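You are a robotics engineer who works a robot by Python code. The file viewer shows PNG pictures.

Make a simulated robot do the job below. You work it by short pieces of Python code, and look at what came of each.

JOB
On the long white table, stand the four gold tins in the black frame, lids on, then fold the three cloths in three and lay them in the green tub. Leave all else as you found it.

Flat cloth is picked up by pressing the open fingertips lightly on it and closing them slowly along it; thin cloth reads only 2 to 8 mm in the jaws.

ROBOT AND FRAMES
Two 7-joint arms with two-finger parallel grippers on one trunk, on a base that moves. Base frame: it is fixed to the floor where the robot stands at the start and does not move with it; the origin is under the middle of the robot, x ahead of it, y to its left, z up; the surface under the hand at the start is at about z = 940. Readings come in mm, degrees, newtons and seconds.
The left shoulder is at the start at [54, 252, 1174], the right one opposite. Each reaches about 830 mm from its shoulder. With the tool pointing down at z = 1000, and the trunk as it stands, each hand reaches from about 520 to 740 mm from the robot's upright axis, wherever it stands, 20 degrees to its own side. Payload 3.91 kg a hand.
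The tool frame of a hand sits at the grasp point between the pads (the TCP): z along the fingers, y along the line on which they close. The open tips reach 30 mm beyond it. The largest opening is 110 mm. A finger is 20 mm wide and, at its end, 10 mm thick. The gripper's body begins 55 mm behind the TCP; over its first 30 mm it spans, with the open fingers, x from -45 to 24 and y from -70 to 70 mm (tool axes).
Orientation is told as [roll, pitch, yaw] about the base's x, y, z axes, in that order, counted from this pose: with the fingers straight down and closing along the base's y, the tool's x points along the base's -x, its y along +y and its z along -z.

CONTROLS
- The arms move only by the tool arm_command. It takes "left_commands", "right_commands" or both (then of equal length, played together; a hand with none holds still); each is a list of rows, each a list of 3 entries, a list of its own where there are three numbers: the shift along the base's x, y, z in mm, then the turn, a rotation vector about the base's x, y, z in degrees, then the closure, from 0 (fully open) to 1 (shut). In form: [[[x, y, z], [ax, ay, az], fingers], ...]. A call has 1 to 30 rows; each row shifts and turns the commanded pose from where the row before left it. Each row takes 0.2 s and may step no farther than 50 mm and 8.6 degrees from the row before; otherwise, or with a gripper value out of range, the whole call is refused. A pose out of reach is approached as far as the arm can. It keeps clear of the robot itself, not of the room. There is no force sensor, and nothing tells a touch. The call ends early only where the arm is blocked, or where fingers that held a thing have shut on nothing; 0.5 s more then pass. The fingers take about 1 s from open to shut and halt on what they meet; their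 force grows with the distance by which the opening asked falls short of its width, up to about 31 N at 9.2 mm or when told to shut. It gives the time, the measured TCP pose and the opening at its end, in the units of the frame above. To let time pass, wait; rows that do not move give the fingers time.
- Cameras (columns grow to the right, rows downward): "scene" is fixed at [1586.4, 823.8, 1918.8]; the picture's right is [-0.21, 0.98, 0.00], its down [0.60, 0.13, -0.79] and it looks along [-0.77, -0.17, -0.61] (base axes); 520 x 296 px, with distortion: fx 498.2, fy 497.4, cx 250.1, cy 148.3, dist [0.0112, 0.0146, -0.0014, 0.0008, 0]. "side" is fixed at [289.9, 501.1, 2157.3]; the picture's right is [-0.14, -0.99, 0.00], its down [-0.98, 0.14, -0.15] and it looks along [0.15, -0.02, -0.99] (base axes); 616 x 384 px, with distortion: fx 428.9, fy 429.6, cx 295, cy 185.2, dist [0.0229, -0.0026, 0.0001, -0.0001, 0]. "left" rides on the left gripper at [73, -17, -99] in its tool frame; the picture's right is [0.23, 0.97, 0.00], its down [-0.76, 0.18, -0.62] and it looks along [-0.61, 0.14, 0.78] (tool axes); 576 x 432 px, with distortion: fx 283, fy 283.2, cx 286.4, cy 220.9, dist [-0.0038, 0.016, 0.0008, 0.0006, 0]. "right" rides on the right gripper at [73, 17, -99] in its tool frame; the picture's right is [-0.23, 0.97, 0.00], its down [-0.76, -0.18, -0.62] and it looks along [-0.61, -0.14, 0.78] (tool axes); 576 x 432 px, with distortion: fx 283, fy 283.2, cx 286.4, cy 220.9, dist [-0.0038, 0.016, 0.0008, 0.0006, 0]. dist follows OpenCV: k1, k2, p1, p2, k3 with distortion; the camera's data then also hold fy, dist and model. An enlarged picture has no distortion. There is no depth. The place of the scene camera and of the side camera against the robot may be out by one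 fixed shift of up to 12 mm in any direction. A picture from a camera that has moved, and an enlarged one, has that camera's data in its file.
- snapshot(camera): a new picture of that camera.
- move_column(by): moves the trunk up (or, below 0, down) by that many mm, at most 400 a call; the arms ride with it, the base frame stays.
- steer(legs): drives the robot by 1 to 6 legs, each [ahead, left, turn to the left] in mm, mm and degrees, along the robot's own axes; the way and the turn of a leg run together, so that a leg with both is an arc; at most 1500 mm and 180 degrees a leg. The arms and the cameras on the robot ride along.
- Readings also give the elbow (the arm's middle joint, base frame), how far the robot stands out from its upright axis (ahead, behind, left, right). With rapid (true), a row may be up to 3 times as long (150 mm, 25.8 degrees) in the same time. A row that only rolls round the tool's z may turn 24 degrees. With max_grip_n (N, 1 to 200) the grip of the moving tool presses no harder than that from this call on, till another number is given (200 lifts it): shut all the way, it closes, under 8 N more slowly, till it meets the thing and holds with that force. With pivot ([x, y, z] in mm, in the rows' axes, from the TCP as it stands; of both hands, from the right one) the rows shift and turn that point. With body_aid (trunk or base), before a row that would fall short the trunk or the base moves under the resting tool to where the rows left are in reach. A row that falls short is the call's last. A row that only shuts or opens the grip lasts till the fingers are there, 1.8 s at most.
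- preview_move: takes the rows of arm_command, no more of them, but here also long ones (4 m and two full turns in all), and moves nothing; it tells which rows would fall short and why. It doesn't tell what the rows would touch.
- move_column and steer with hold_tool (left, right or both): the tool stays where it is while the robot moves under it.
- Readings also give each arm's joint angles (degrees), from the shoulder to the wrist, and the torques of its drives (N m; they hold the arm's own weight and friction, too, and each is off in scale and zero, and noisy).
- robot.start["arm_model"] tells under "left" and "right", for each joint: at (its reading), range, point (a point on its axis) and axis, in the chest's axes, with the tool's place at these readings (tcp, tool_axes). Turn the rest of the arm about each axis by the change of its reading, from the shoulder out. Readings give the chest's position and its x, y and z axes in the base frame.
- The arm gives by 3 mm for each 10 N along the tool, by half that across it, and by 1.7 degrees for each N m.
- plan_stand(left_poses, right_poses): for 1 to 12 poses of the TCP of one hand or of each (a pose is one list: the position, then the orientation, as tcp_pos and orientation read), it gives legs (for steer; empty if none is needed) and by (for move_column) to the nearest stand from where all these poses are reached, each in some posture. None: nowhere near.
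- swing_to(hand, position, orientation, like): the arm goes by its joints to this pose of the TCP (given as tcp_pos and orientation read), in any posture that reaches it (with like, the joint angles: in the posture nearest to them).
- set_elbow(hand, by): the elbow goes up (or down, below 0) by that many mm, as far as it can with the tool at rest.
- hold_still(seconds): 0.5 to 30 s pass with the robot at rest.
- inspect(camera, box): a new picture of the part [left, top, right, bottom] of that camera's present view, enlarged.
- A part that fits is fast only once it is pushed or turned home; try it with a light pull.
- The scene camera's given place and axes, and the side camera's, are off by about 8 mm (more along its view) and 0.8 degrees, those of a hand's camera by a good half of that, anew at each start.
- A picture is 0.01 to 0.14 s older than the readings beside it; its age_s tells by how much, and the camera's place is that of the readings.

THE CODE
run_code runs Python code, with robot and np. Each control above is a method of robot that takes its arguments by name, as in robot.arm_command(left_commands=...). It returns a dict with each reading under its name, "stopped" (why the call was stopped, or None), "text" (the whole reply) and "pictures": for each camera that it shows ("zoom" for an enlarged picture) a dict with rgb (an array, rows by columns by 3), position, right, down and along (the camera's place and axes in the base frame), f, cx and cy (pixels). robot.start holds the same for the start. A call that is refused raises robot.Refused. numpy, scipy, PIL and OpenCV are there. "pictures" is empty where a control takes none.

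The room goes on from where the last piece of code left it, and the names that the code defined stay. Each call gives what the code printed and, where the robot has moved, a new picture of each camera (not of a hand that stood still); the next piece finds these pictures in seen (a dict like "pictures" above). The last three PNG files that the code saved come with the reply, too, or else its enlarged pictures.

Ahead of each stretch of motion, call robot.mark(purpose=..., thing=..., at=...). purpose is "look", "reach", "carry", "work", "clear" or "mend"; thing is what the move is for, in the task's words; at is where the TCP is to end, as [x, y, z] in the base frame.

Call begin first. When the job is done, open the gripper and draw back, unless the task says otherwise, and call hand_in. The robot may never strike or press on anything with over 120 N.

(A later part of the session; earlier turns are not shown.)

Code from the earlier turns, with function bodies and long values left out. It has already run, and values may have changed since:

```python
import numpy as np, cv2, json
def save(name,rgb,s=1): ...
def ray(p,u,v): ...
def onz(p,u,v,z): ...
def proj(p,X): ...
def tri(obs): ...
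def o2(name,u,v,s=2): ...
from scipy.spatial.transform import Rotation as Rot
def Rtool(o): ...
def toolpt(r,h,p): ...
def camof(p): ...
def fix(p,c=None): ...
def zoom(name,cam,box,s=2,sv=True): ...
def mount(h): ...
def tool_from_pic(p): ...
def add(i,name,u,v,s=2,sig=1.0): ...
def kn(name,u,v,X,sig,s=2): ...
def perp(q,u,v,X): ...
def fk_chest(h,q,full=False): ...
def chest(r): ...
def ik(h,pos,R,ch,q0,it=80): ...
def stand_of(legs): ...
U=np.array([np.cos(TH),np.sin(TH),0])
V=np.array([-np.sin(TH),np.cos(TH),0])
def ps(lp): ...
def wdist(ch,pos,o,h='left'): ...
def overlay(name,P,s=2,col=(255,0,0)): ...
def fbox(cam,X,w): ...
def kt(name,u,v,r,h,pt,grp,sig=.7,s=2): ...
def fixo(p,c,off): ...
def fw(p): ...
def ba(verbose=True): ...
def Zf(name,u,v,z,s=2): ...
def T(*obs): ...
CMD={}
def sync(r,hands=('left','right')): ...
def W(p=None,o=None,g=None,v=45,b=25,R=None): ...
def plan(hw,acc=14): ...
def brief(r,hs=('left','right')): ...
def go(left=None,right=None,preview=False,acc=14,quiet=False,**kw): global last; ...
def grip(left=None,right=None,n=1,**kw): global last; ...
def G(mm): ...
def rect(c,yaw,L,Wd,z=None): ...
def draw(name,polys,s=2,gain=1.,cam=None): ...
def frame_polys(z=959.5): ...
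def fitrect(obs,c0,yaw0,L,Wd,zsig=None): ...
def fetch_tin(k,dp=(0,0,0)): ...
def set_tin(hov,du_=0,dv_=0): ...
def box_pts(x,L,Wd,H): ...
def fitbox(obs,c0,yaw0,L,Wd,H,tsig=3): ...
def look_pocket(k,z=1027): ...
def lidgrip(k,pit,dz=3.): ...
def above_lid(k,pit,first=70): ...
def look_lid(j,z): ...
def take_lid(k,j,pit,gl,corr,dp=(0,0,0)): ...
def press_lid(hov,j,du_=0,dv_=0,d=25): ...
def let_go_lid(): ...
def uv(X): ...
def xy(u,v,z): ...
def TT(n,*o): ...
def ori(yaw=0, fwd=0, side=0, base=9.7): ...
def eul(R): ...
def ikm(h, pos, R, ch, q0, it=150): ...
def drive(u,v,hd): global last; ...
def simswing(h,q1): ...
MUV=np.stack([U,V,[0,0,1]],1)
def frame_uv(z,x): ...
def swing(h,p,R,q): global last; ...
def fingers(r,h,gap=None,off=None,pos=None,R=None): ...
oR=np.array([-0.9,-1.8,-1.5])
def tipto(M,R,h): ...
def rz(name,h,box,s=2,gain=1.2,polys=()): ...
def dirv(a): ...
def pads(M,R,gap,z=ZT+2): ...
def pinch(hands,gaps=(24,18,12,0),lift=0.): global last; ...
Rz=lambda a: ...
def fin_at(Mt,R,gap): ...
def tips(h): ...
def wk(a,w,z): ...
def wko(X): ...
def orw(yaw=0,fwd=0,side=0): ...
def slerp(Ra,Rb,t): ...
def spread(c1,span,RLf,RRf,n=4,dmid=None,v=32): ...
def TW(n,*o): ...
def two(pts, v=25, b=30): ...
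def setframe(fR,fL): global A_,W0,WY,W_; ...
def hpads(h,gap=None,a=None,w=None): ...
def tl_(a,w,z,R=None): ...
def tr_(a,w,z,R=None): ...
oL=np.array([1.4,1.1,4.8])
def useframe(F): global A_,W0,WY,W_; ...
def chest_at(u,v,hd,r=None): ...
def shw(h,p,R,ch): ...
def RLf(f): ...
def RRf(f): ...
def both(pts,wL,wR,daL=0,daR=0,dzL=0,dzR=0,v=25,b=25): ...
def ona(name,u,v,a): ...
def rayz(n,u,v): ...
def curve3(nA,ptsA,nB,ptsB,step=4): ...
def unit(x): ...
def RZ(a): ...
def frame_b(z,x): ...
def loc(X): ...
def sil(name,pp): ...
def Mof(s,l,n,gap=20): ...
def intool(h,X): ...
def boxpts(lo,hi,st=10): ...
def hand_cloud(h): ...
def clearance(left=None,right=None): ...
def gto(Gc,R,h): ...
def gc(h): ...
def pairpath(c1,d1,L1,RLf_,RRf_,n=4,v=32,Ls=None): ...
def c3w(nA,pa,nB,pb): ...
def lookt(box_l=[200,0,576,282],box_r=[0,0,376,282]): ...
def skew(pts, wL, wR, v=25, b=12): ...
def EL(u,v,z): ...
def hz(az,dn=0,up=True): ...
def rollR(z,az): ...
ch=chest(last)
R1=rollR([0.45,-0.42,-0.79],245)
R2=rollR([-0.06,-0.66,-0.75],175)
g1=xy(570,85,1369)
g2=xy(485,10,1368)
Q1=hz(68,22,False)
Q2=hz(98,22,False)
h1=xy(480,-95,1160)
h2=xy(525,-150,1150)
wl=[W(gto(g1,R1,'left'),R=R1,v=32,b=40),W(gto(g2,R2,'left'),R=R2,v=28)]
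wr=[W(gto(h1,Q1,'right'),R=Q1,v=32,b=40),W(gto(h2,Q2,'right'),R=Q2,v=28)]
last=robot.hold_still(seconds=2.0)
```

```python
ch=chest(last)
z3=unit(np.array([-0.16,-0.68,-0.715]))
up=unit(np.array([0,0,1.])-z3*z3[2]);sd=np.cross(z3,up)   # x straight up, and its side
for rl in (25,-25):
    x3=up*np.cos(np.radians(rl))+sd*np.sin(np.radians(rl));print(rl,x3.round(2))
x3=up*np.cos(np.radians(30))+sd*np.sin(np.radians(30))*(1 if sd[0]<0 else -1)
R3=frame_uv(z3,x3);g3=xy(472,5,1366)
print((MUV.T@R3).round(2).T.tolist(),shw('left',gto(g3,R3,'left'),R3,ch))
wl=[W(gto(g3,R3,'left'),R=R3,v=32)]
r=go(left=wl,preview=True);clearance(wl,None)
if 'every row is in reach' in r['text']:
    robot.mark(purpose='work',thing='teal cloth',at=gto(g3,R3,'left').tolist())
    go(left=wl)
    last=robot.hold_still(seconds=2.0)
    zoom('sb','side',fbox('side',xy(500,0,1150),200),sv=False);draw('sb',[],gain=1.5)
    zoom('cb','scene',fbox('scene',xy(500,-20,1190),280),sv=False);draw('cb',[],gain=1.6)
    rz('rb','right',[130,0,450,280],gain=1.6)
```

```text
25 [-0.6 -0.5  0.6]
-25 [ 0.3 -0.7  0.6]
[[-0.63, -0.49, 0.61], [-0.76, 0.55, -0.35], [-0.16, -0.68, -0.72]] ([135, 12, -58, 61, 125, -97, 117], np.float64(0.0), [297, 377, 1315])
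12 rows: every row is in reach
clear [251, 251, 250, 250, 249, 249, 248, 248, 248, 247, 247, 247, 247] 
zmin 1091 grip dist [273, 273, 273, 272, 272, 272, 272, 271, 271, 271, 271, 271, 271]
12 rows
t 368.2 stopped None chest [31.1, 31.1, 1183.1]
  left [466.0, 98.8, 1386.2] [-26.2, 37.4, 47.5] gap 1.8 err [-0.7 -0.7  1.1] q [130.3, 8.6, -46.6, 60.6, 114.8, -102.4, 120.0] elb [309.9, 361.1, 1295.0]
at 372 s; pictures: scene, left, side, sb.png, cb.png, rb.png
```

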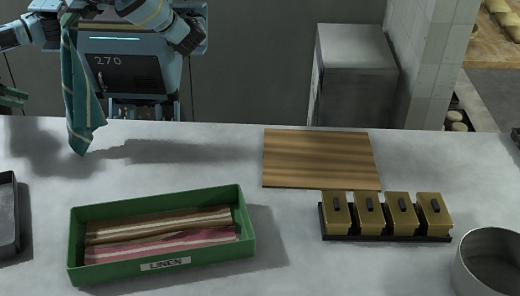

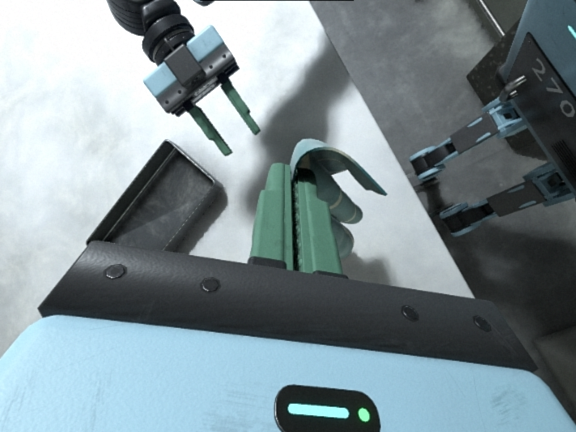

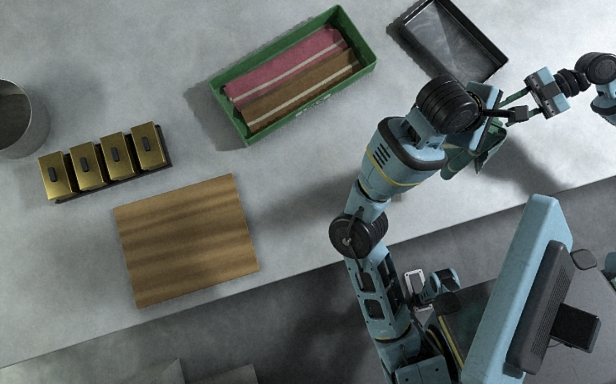

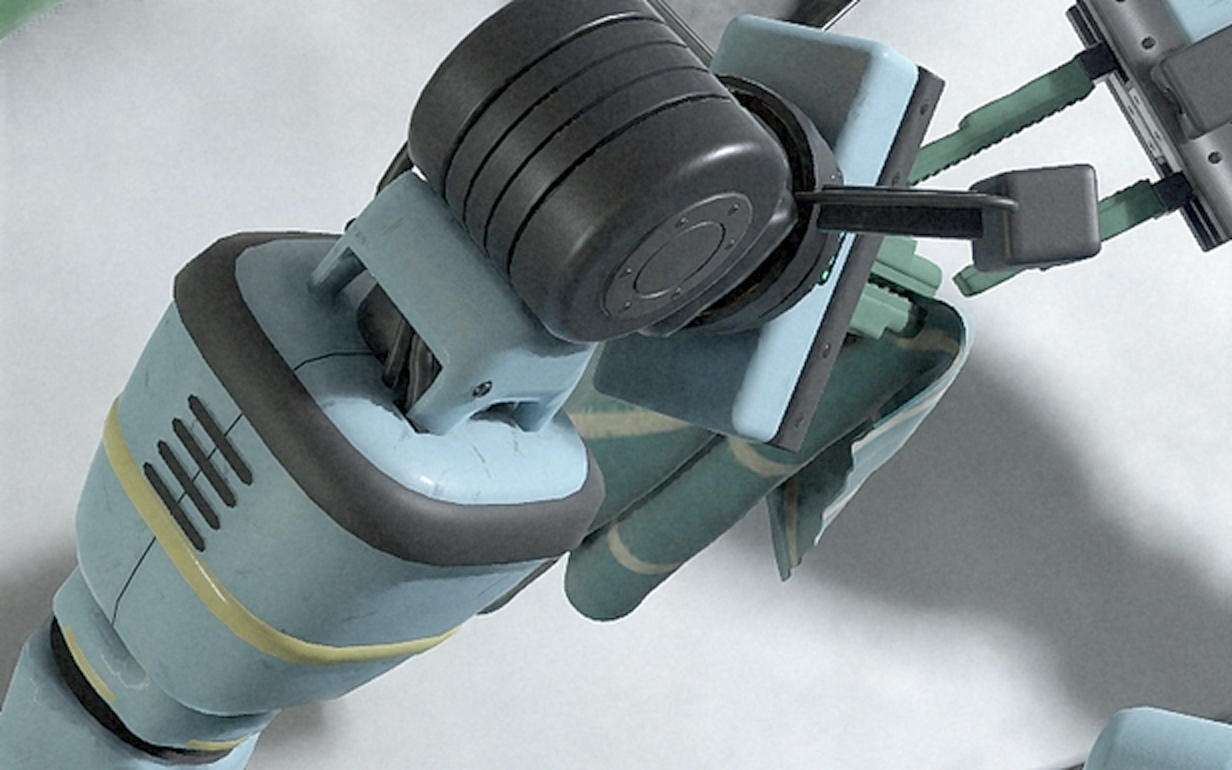

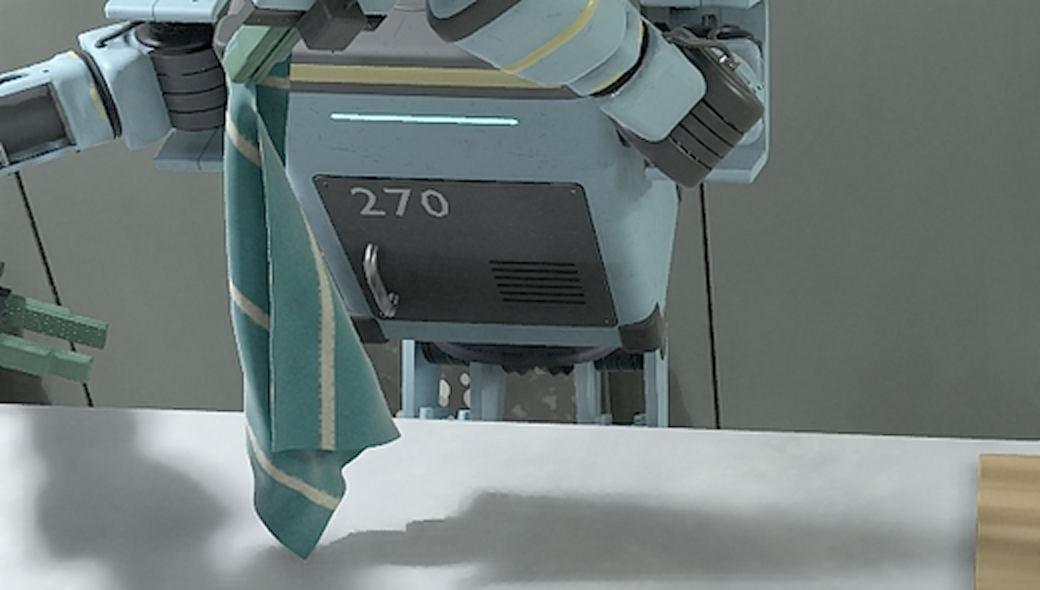

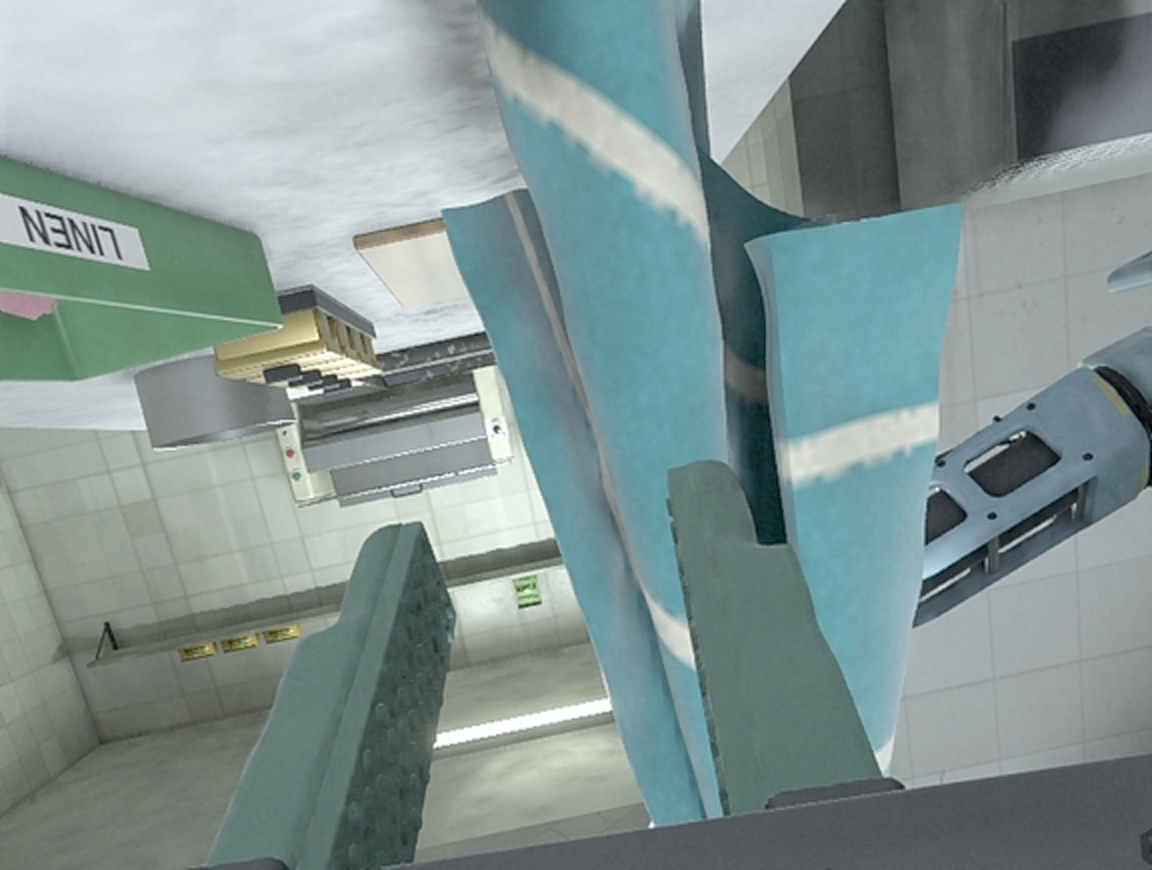

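```python
zoom('c2','scene',fbox('scene',xy(520,10,1140),150),sv=False);draw('c2',[],gain=1.8)
B=TT('B',('rb',443,211),('cb',273,449))
S=TT('stripe end',('rb',511,197),('cb',328,450))
print('hem');H=curve3('rb',[(462,280),(490,370),(520,460),(555,555),(590,650),(620,740)],'cb',[(260,120),(265,190),(269,260),(271,330),(273,400),(273,449)])
print('stripe');S2=curve3('rb',[(535,260),(565,345),(595,440)],'cb',[(312,245),(324,290),(329,350),(329,400),(328,450)])
print('fold stripe');F=curve3('rb',[(487,25),(520,75),(560,105)],'cb',[(249,430),(258,455),(280,477),(310,495),(335,503)])
F2=curve3('rb',[(652,600),(670,635),(690,650)],'cb',[(231,285),(240,300),(255,315),(268,326)])
```

```text
B [ 525.7   69.6 1065.6] uv [ 529.9  -20.  1065.6] [0.5, 0.5]
stripe end [ 500.4  102.9 1055.3] uv [ 510.6   17.1 1055.3] [1.9, 1.9]
hem
(462, 280) [([529.3, -16.6, 1082.7], [273.0, 432.0], 0.1)]
(490, 370) [([526.9, -12.2, 1107.6], [273.0, 404.0], 0.5)]
(520, 460) [([523.7, -8.1, 1135.0], [272.0, 372.0], 1.0)]
(555, 555) [([519.5, -3.8, 1165.9], [271.0, 336.0], 0.5)]
(590, 650) [([514.3, 1.1, 1201.1], [270.0, 292.0], 1.3)]
(620, 740) [([510.3, 6.3, 1237.0], [268.0, 248.0], 1.3)]
stripe
(535, 260) [([505.7, 19.6, 1075.6], [329.0, 423.0], 0.3)]
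(565, 345) [([500.9, 23.6, 1102.7], [329.0, 391.0], 1.0)]
(595, 440) [([496.9, 28.5, 1134.5], [329.0, 355.0], 0.8)]
fold stripe
(487, 25) [([508.9, -36.0, 1031.6], [270.0, 467.0], 0.6)]
(520, 75) [([504.3, -46.2, 1046.8], [256.0, 449.0], 0.4)]
(560, 105) [([496.8, -51.1, 1056.3], [250.0, 434.0], 0.4)]
(652, 600) [([494.5, -33.2, 1181.9], [239.0, 299.0], 1.3)]
(670, 635) [([491.7, -38.2, 1192.3], [231.0, 285.0], 1.4)]
(690, 650) [([488.5, -40.0, 1194.3], [231.0, 285.0], 2.1)]
at 372 s; pictures: c2.png
```

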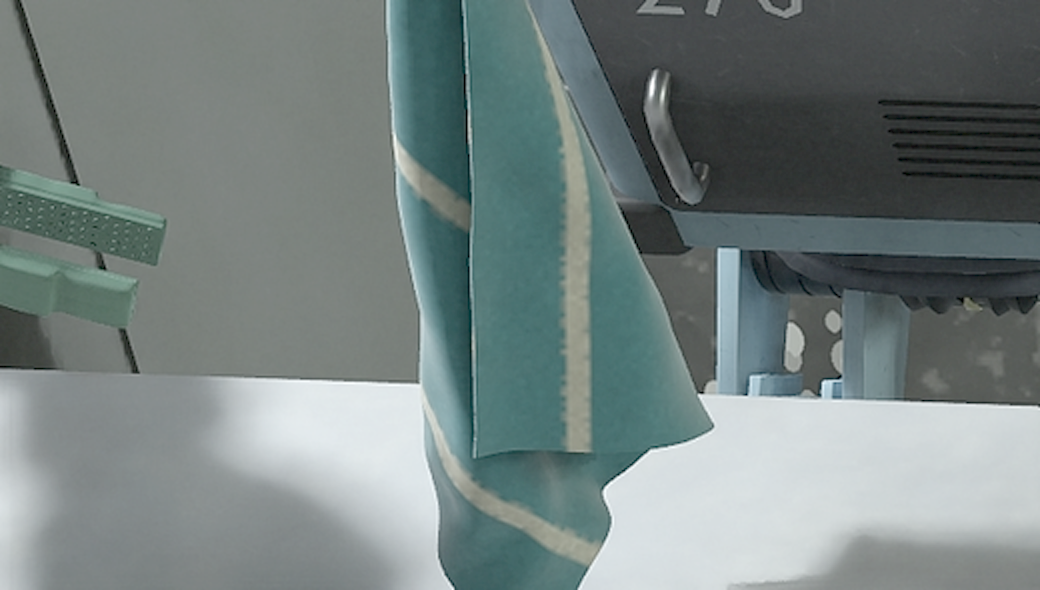

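```python
ch=chest(last)
th=unit(np.array([-0.09,0.17,0.98]));az=np.radians(123);nz=np.array([np.cos(az),np.sin(az),-0.24])
RG=frame_uv(nz,-th);print((MUV.T@RG).round(2).T.tolist())
Hp=xy(528,-14.5,1097)
ysg=np.sign(RG[:,1]@U)
Gf=Hp+10*RG[:,2]+4*ysg*RG[:,1]
Gp=Gf-42*RG[:,2]
print(shw('right',gto(Gf,RG,'right'),RG,ch),shw('right',gto(Gp,RG,'right'),RG,ch))
wr=[W(gto(Gp-25*RG[:,2],RG,'right'),R=RG,g=G(24),v=32,b=20),W(gto(Gp,RG,'right'),R=RG,g=G(24),v=14)]
r=go(right=wr+[W(gto(Gf,RG,'right'))],preview=True);clearance(None,wr)
if 'every row is in reach' in r['text']:
    robot.mark(purpose='reach',thing='teal cloth',at=gto(Gf,RG,'right').tolist())
    go(right=wr)
    zoom('cb','scene',fbox('scene',xy(530,-20,1110),130),sv=False);draw('cb',[],gain=1.7)
    rz('rb','right',[170,40,430,270],gain=1.6)
```

```text
[[0.11, -0.21, -0.97], [-0.84, -0.54, 0.02], [-0.53, 0.82, -0.23]]
([90, 15, -45, 59, 128, -99, -73], np.float64(0.0), [406, -231, 1068]) ([95, 16, -47, 50, 131, -104, -77], np.float64(0.0), [414, -233, 1093])
11 rows: every row is in reach
clear [247, 244, 240, 237, 236, 238, 238, 234, 230] 
zmin 1025 grip dist [271, 269, 268, 269, 271, 275, 277, 276, 275]
8 rows
t 373.9 stopped None chest [31.3, 31.1, 1182.4]
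  right [557.2, 36.9, 1108.2] [4.5, -76.5, 128.2] gap 25.5 err [-2.  -1.5  0.6] q [100.6, 20.7, -64.8, 50.9, 145.3, -99.0, -82.4] elb [418.1, -253.9, 1119.0]
at 374 s; pictures: scene, right, side, cb.png, rb.png
```

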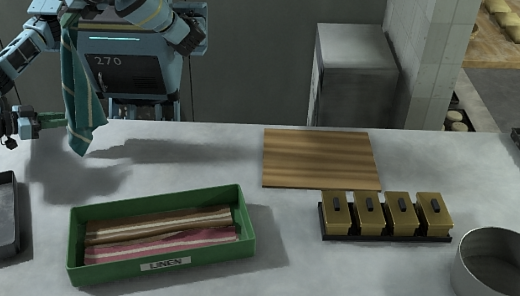

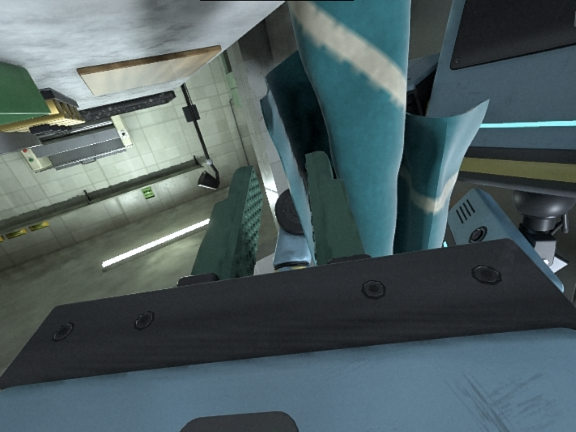

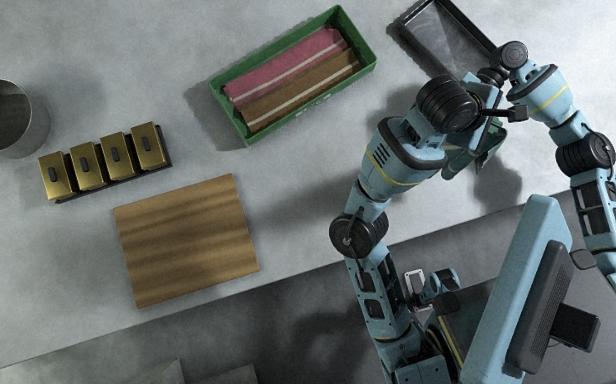

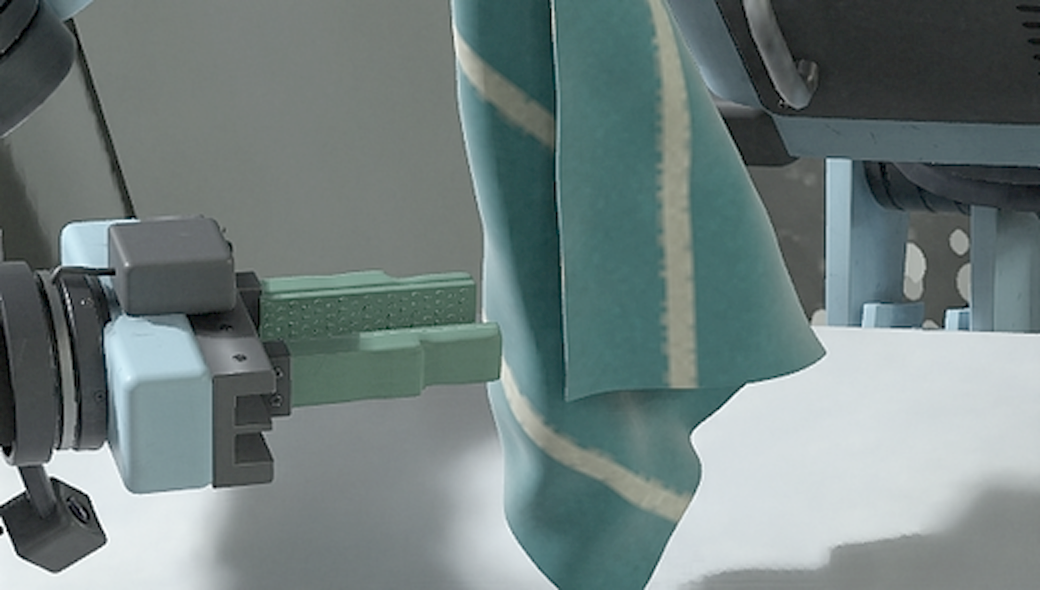

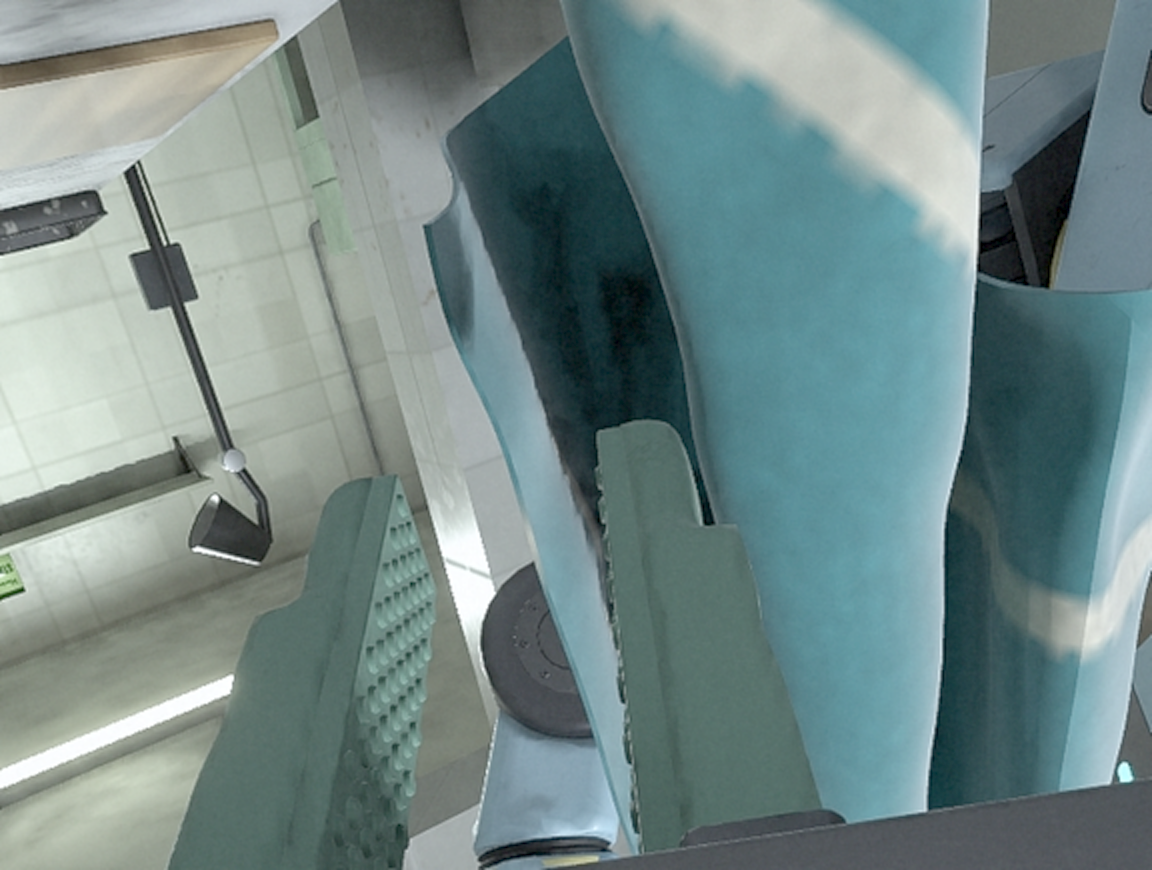

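```python
B=TT('B',('rb',427,226),('cb',567,401));print(intool('right',B))
H=curve3('rb',[(450,335),(490,420),(520,500),(545,580),(575,670)],'cb',[(556,100),(560,200),(563,280),(566,340),(567,401)])
for h_ in H: print(intool('right',h_[0]))
# fingertip check
for nm,o in (('front tip',(('rb',398,476),('cb',500,372))),('back tip',(('rb',598,431),('cb',473,318)))):
    X,e=T(*o);print(nm,intool('right',X),e)
```

```text
B [ 527.4   78.2 1064.5] uv [ 533.   -11.7 1064.5] [0.3, 0.3]
[32.3 -5.  29. ]
(450, 335) [([532.2, -8.9, 1080.1], [566.0, 364.0], 0.3)]
(490, 420) [([528.7, -7.5, 1094.0], [565.0, 328.0], 0.2)]
(520, 500) [([526.2, -6.0, 1108.3], [564.0, 292.0], 0.3)]
(545, 580) [([524.5, -4.2, 1123.3], [562.0, 256.0], 0.0)]
(575, 670) [([521.3, -1.5, 1143.2], [560.0, 204.0], 0.6)]
[16.4 -5.5 28.2]
[ 2.2 -3.  27.9]
[-12.2  -1.5  27.1]
[-27.4  -0.8  26.1]
[-47.7   0.7  25.3]
front tip [ 10.2 -14.1   1.3] [1.2, 1.2]
back tip [ 7.9 15.   0.6] [2.1, 2.1]
at 374 s; pictures: none, as the robot has not moved
```

```python
p0=CMD['right'][0];pf=p0+48.5*RG[:,2]-6*RG[:,1]
robot.mark(purpose='reach',thing='teal cloth',at=pf.tolist())
go(right=[W(p0+18*RG[:,2]-6*RG[:,1],v=14,b=8),W(pf,v=12)])
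rz('r1','right',[170,40,430,270],gain=1.6)
zoom('cb','scene',fbox('scene',xy(530,-20,1110),130),sv=False);draw('cb',[],gain=1.7)
```

```text
5 rows
t 375.4 stopped None chest [30.9, 30.9, 1183.3]
  right [529.2, 75.5, 1097.2] [4.4, -76.5, 128.3] gap 25.5 err [-2.5 -1.6  1. ] q [96.9, 19.7, -63.0, 59.2, 142.5, -91.9, -79.1] elb [414.0, -248.9, 1101.0]
at 375 s; pictures: scene, right, side, r1.png, cb.png
```

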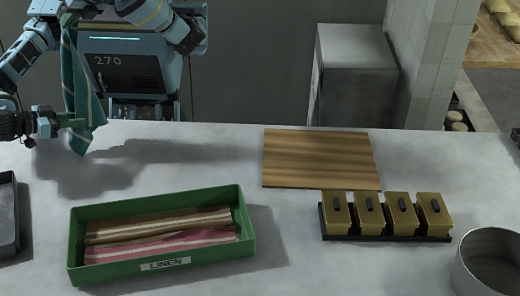

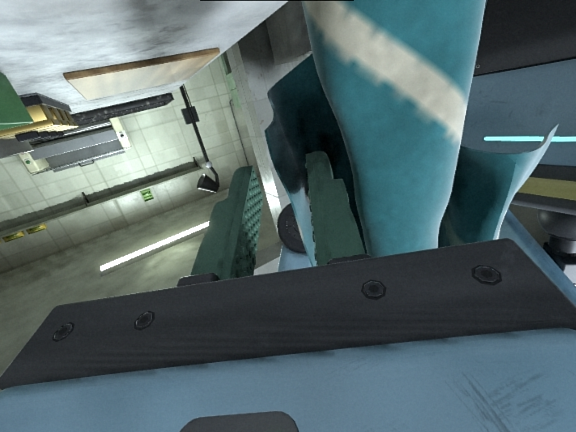

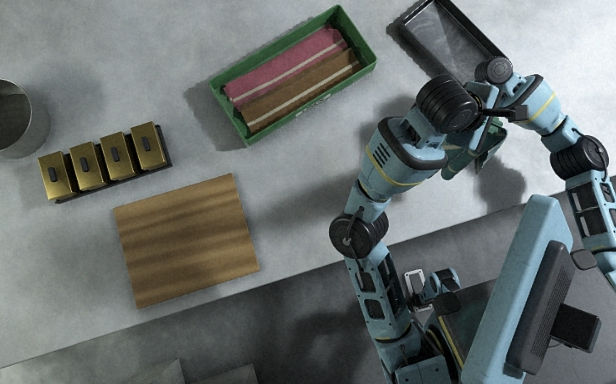

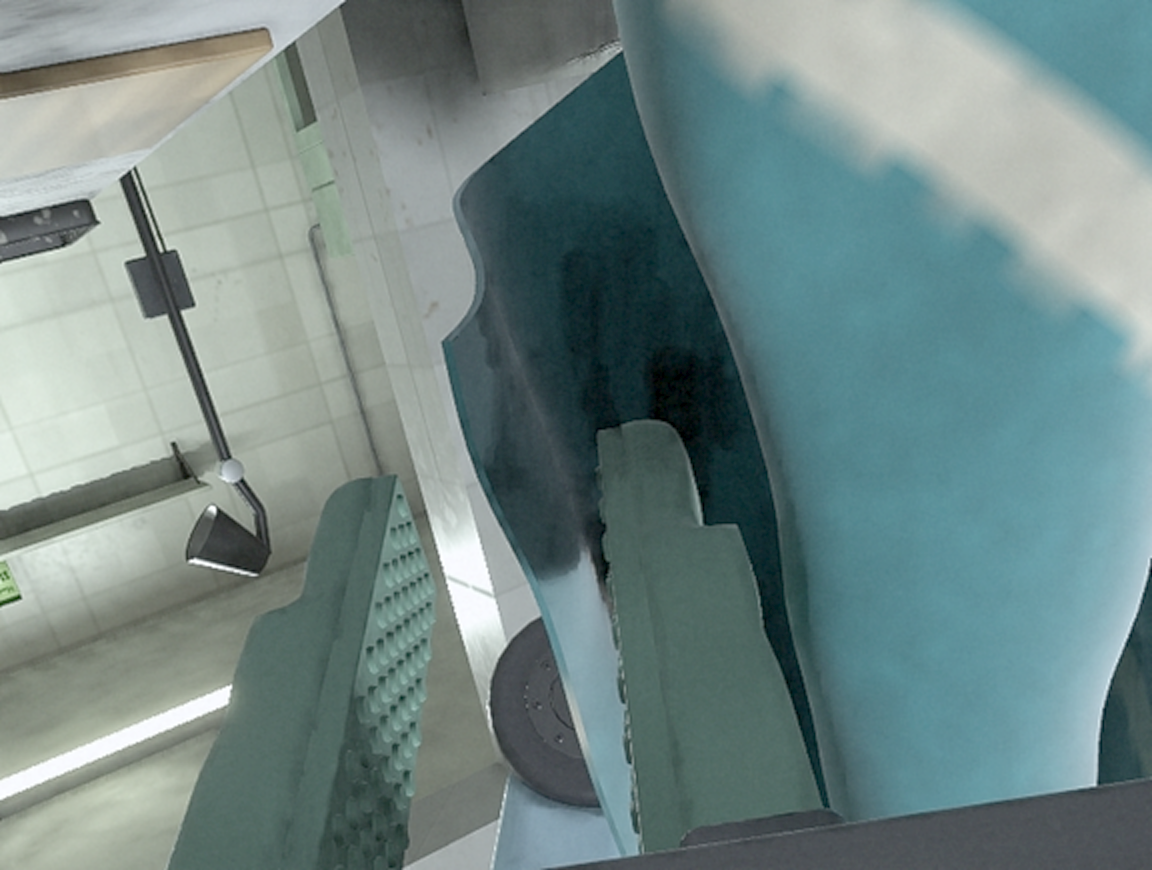

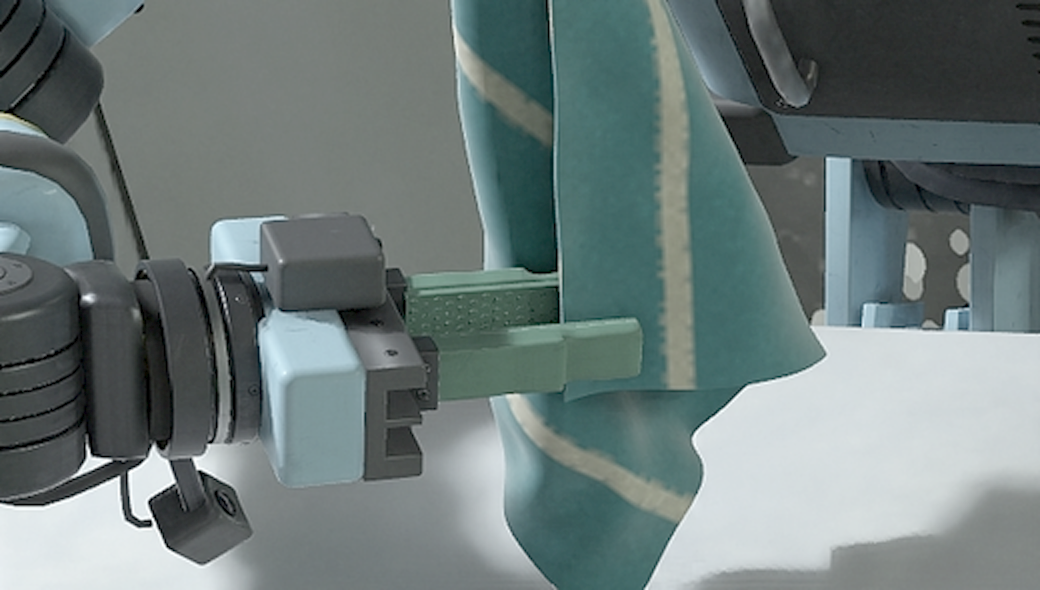

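```python
robot.mark(purpose='reach',thing='teal cloth',at=CMD['right'][0].tolist())
grip(right=1.0)
rz('r1','right',[170,40,430,270],gain=1.6)
ch=chest(last)
print(np.linalg.norm(gc('left')-gc('right')))
RL1,RR1=ori(-90,35),ori(90,35)
print('rot',np.degrees(Rot.from_matrix(RL1@CMD['left'][1].T).as_rotvec())@MUV)
wl,wr=pairpath(xy(545,25,1312),V,262,RL1,RR1,n=5,v=34,Ls=[262,252,250,254,262])
for a_,b_ in zip(wl,wr):
    print(shw('left',a_['p'],a_['R'],ch),(MUV.T@a_['R'][:,0]).round(2),uv(a_['p']).round(),'|',shw('right',b_['p'],b_['R'],ch),uv(b_['p']).round())
r=go(left=wl,right=wr,preview=True);clearance(wl,wr)
```

```text
t 376.0 stopped None chest [31.0, 30.9, 1183.3]
  right [529.5, 75.3, 1097.0] [4.5, -76.5, 128.1] gap 1.8 err [-2.2 -1.8  0.8] q [96.9, 19.7, -63.0, 59.2, 142.5, -91.9, -79.2] elb [414.0, -248.9, 1101.0]
278.6358043688131
rot [  49.5  -72.9 -128. ]
([146, 7, -75, 40, 132, -114, 76], np.float64(0.0), [277, 337, 1366]) [-0.9 -0.2  0.3] [ 490.   59. 1390.] | ([97, 26, -51, 73, 122, -90, -64], np.float64(0.0), [410, -286, 1109]) [ 539.  -50. 1132.]
([156, 2, -103, 33, 141, -114, 34], np.float64(21.0), [254, 307, 1400]) [-1.   0.2  0.1] [ 502.   92. 1386.] | ([109, 34, -61, 83, 116, -85, -54], np.float64(0.0), [405, -329, 1174]) [ 539.  -77. 1175.]
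([157, 9, -97, 48, 123, -114, 9], np.float64(0.0), [243, 342, 1405]) [-0.8  0.6 -0.1] [ 512.  119. 1376.] | ([125, 37, -71, 89, 109, -84, -44], np.float64(0.0), [390, -345, 1243]) [ 537.  -96. 1222.]
([155, 18, -92, 69, 107, -105, -10], np.float64(0.0), [232, 397, 1395]) [-0.5  0.9 -0.1] [ 523.  142. 1358.] | ([137, 35, -78, 92, 99, -89, -35], np.float64(0.0), [375, -336, 1302]) [ 535. -107. 1273.]
([149, 28, -84, 89, 90, -97, -29], np.float64(0.0), [230, 453, 1358]) [-0.  1. -0.] [ 535.  157. 1333.] | ([148, 28, -84, 90, 90, -96, -29], np.float64(0.0), [357, -305, 1355]) [ 532. -108. 1327.]
29 rows: every row is in reach
clear [219, 217, 212, 208, 205, 202, 200, 197, 193, 190, 188, 187, 186, 185, 184, 184, 186, 185, 180, 176, 173, 172, 172, 172, 167, 164, 162, 162, 163, 164] 
zmin 1014 grip dist [278, 276, 272, 268, 265, 263, 261, 258, 255, 253, 252, 251, 250, 249, 248, 247, 248, 249, 249, 248, 249, 250, 252, 253, 253, 254, 256, 258, 260, 262]
at 376 s; pictures: scene, right, side, r1.png
```

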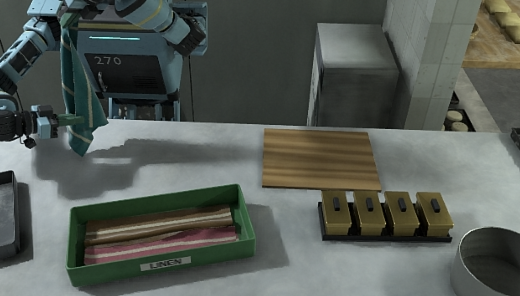

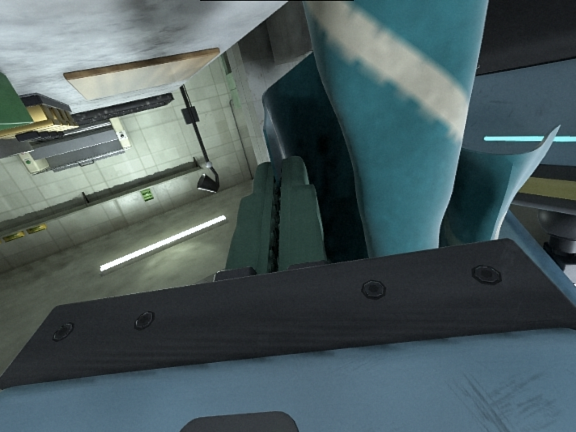

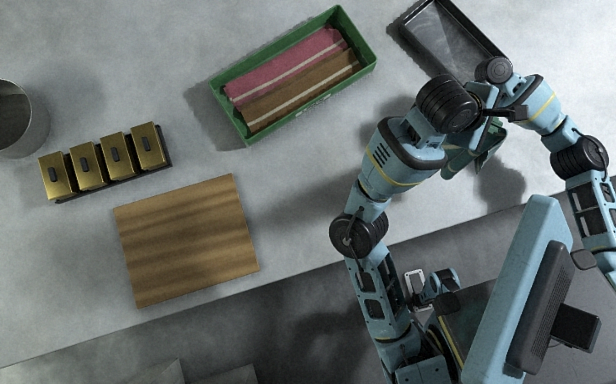

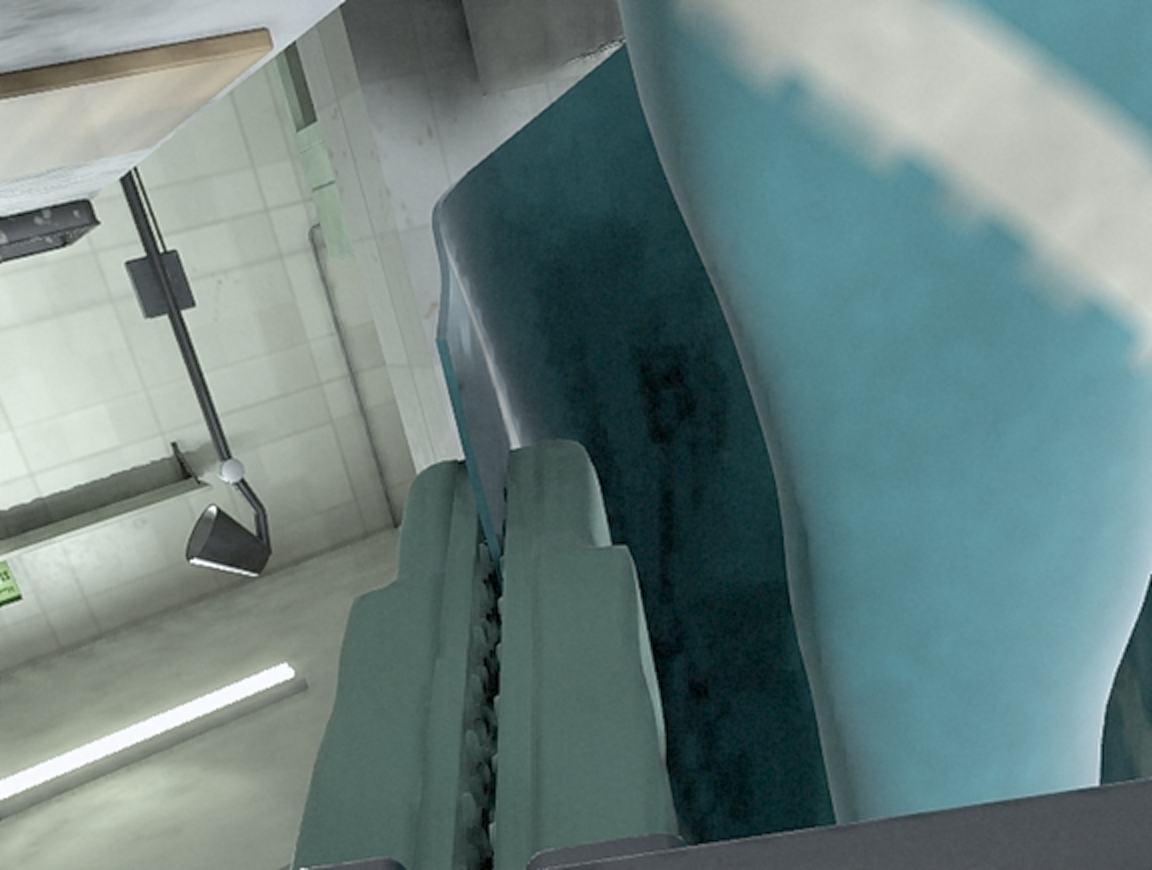

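```python
for i,(du,dz) in enumerate([(-8,-14),(-14,-24),(-10,-18),(-4,-6),(0,0)]):
    wl[i]['p']=wl[i]['p']+du*U+np.array([0,0,dz])
r=go(left=wl,right=wr,preview=True);clearance(wl,wr)
if 'every row is in reach' in r['text']:
    robot.mark(purpose='work',thing='teal cloth',at=wr[-1]['p'].tolist())
    go(left=wl,right=wr)
    zoom('cb','scene',fbox('scene',xy(540,25,1180),300),sv=False);draw('cb',[],gain=1.6)
    rz('lb','left',[150,40,450,280],gain=1.8);rz('rb','right',[130,40,430,280],gain=1.8)
```

```text
29 rows: every row is in reach
clear [219, 216, 210, 204, 199, 195, 192, 187, 183, 180, 179, 178, 178, 178, 178, 180, 182, 179, 175, 172, 170, 170, 171, 171, 166, 163, 162, 162, 163, 164] 
zmin 1014 grip dist [278, 275, 269, 263, 258, 254, 250, 246, 242, 239, 237, 236, 235, 235, 235, 236, 238, 240, 242, 243, 245, 247, 250, 252, 253, 254, 256, 258, 260, 262]
29 rows
t 382.5 stopped None chest [30.4, 30.7, 1184.3]
  left [500.4, 244.0, 1334.4] [35.2, 0.2, -80.0] gap 1.8 err [-0.6 -0.8  1.2] q [153.2, 28.4, -90.6, 88.7, 94.5, -92.5, -29.2] elb [216.0, 451.0, 1375.9]
  right [541.3, -17.8, 1327.2] [-35.1, 0.2, 99.5] gap 1.8 err [-1.6 -1.4  0.3] q [146.4, 28.5, -81.6, 90.4, 88.9, -97.9, -28.5] elb [361.1, -305.1, 1350.9]
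at 385 s; pictures: scene, right, left, side, cb.png, lb.png, rb.png
```

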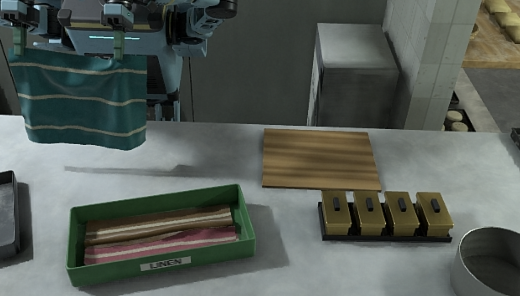

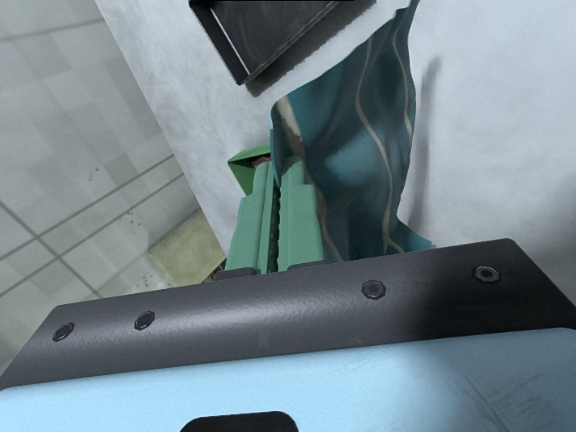

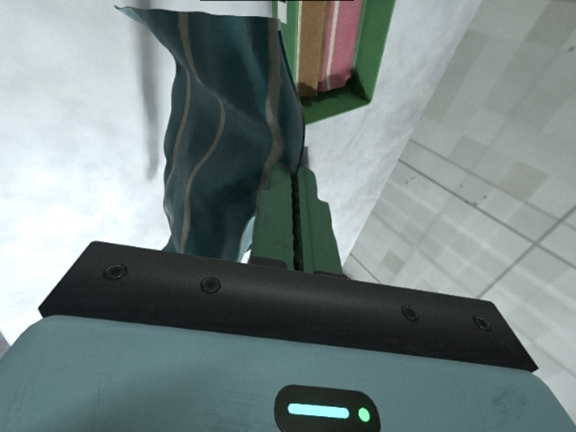

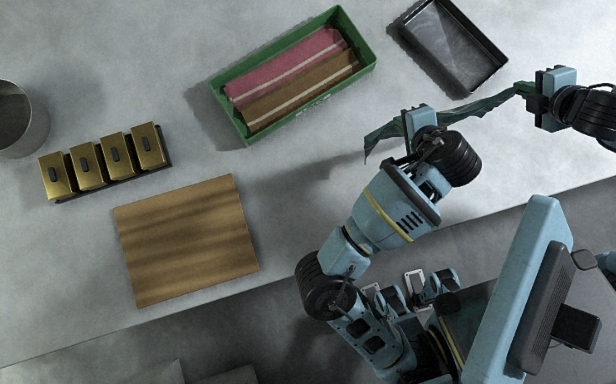

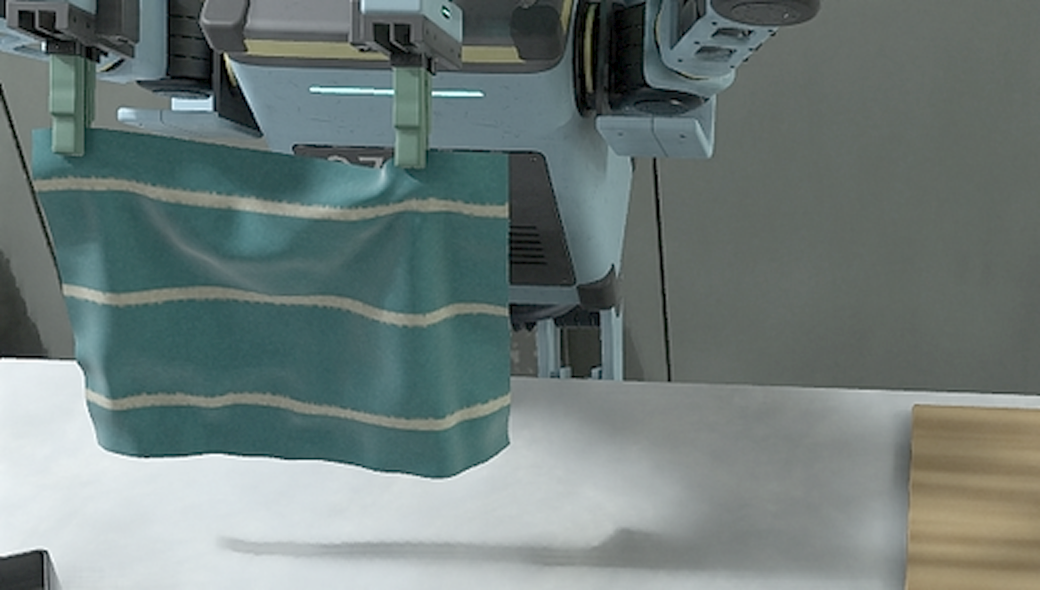

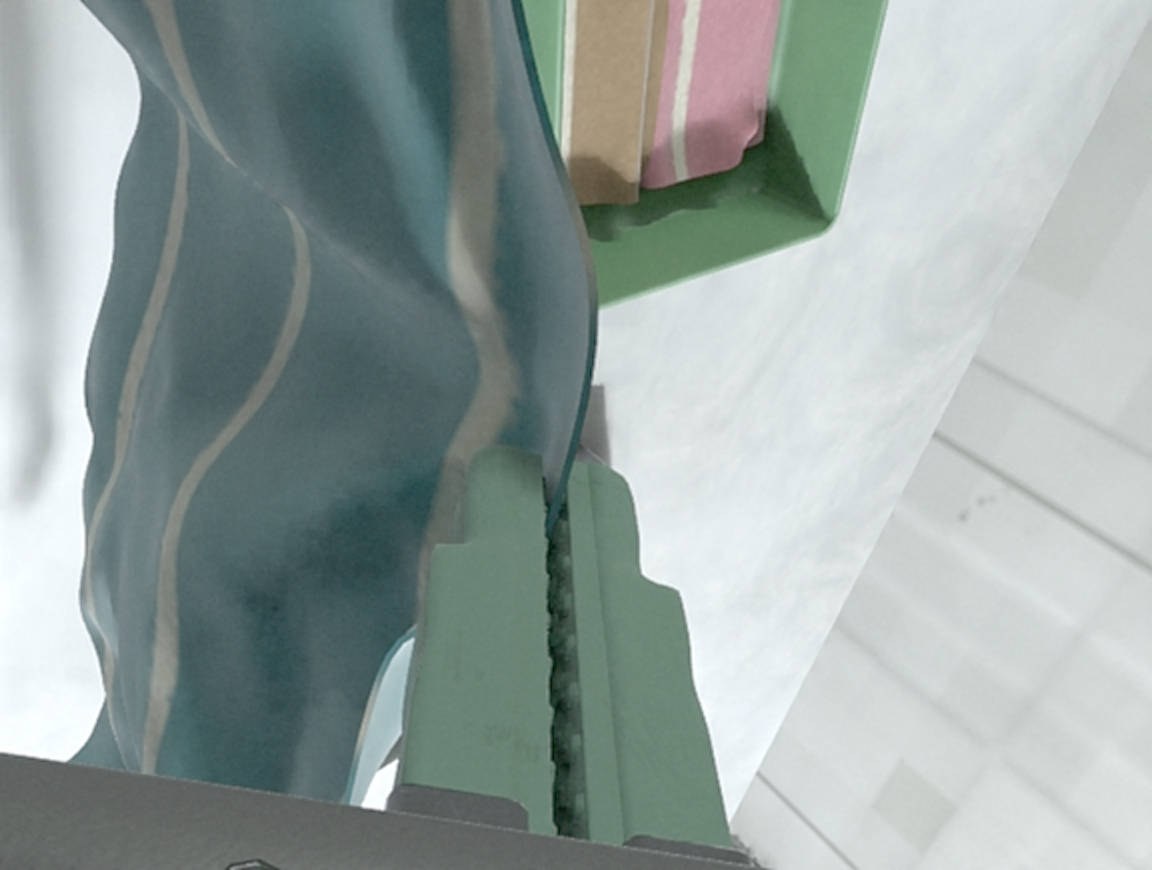

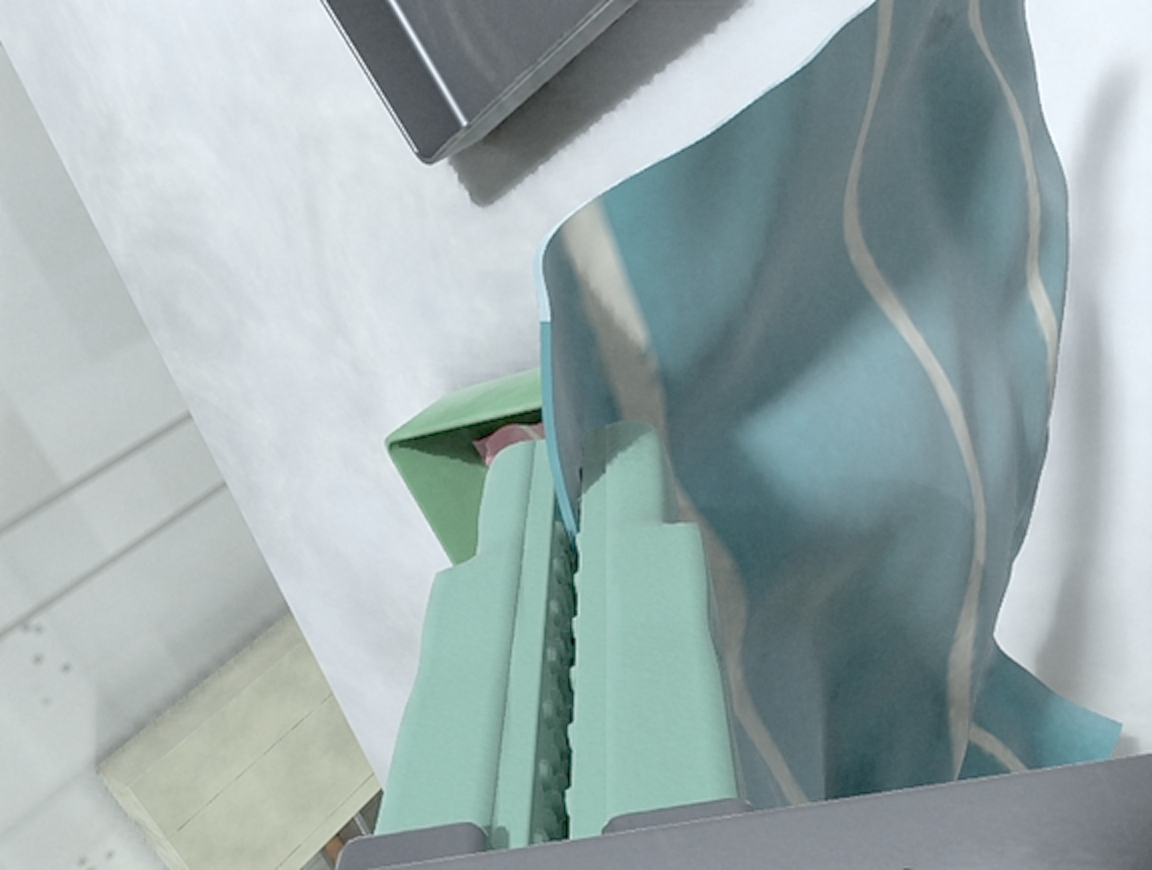

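```python
def onx(name,u,v,h,x=10):
    o,d=rayz(name,u,v);R=Rtool(last[h+'_orientation']);t=np.array(last[h+'_tcp_pos'])-(oL if h=='left' else oR)+30*R[:,2]
    ol,dl=(o-t)@R,d@R;return (ol+dl*(x-ol[0])/dl[0]).round(1)
print('left depth',onx('lb',553,528,'left'),'tip',onx('lb',543,452,'left'))
print('right depth',onx('rb',574,535,'right'),'tip',onx('rb',583,435,'right'))
rz('l0','left',[0,0,576,432],gain=1.8)
zoom('c2','scene',fbox('scene',xy(540,160,1290),110),sv=False);draw('c2',[],gain=1.6)
print(intool('right',T(('rb',545,321),('cb',33,128))[0]))
```

```text
left depth [ 10.   -0.4 -20.7] tip [10.  -1.5 -0.2]
right depth [ 10.    1.  -24.6] tip [10.   2.   0.8]
[ 33.5   4.4 -22.2]
at 385 s; pictures: l0.png, c2.png
```

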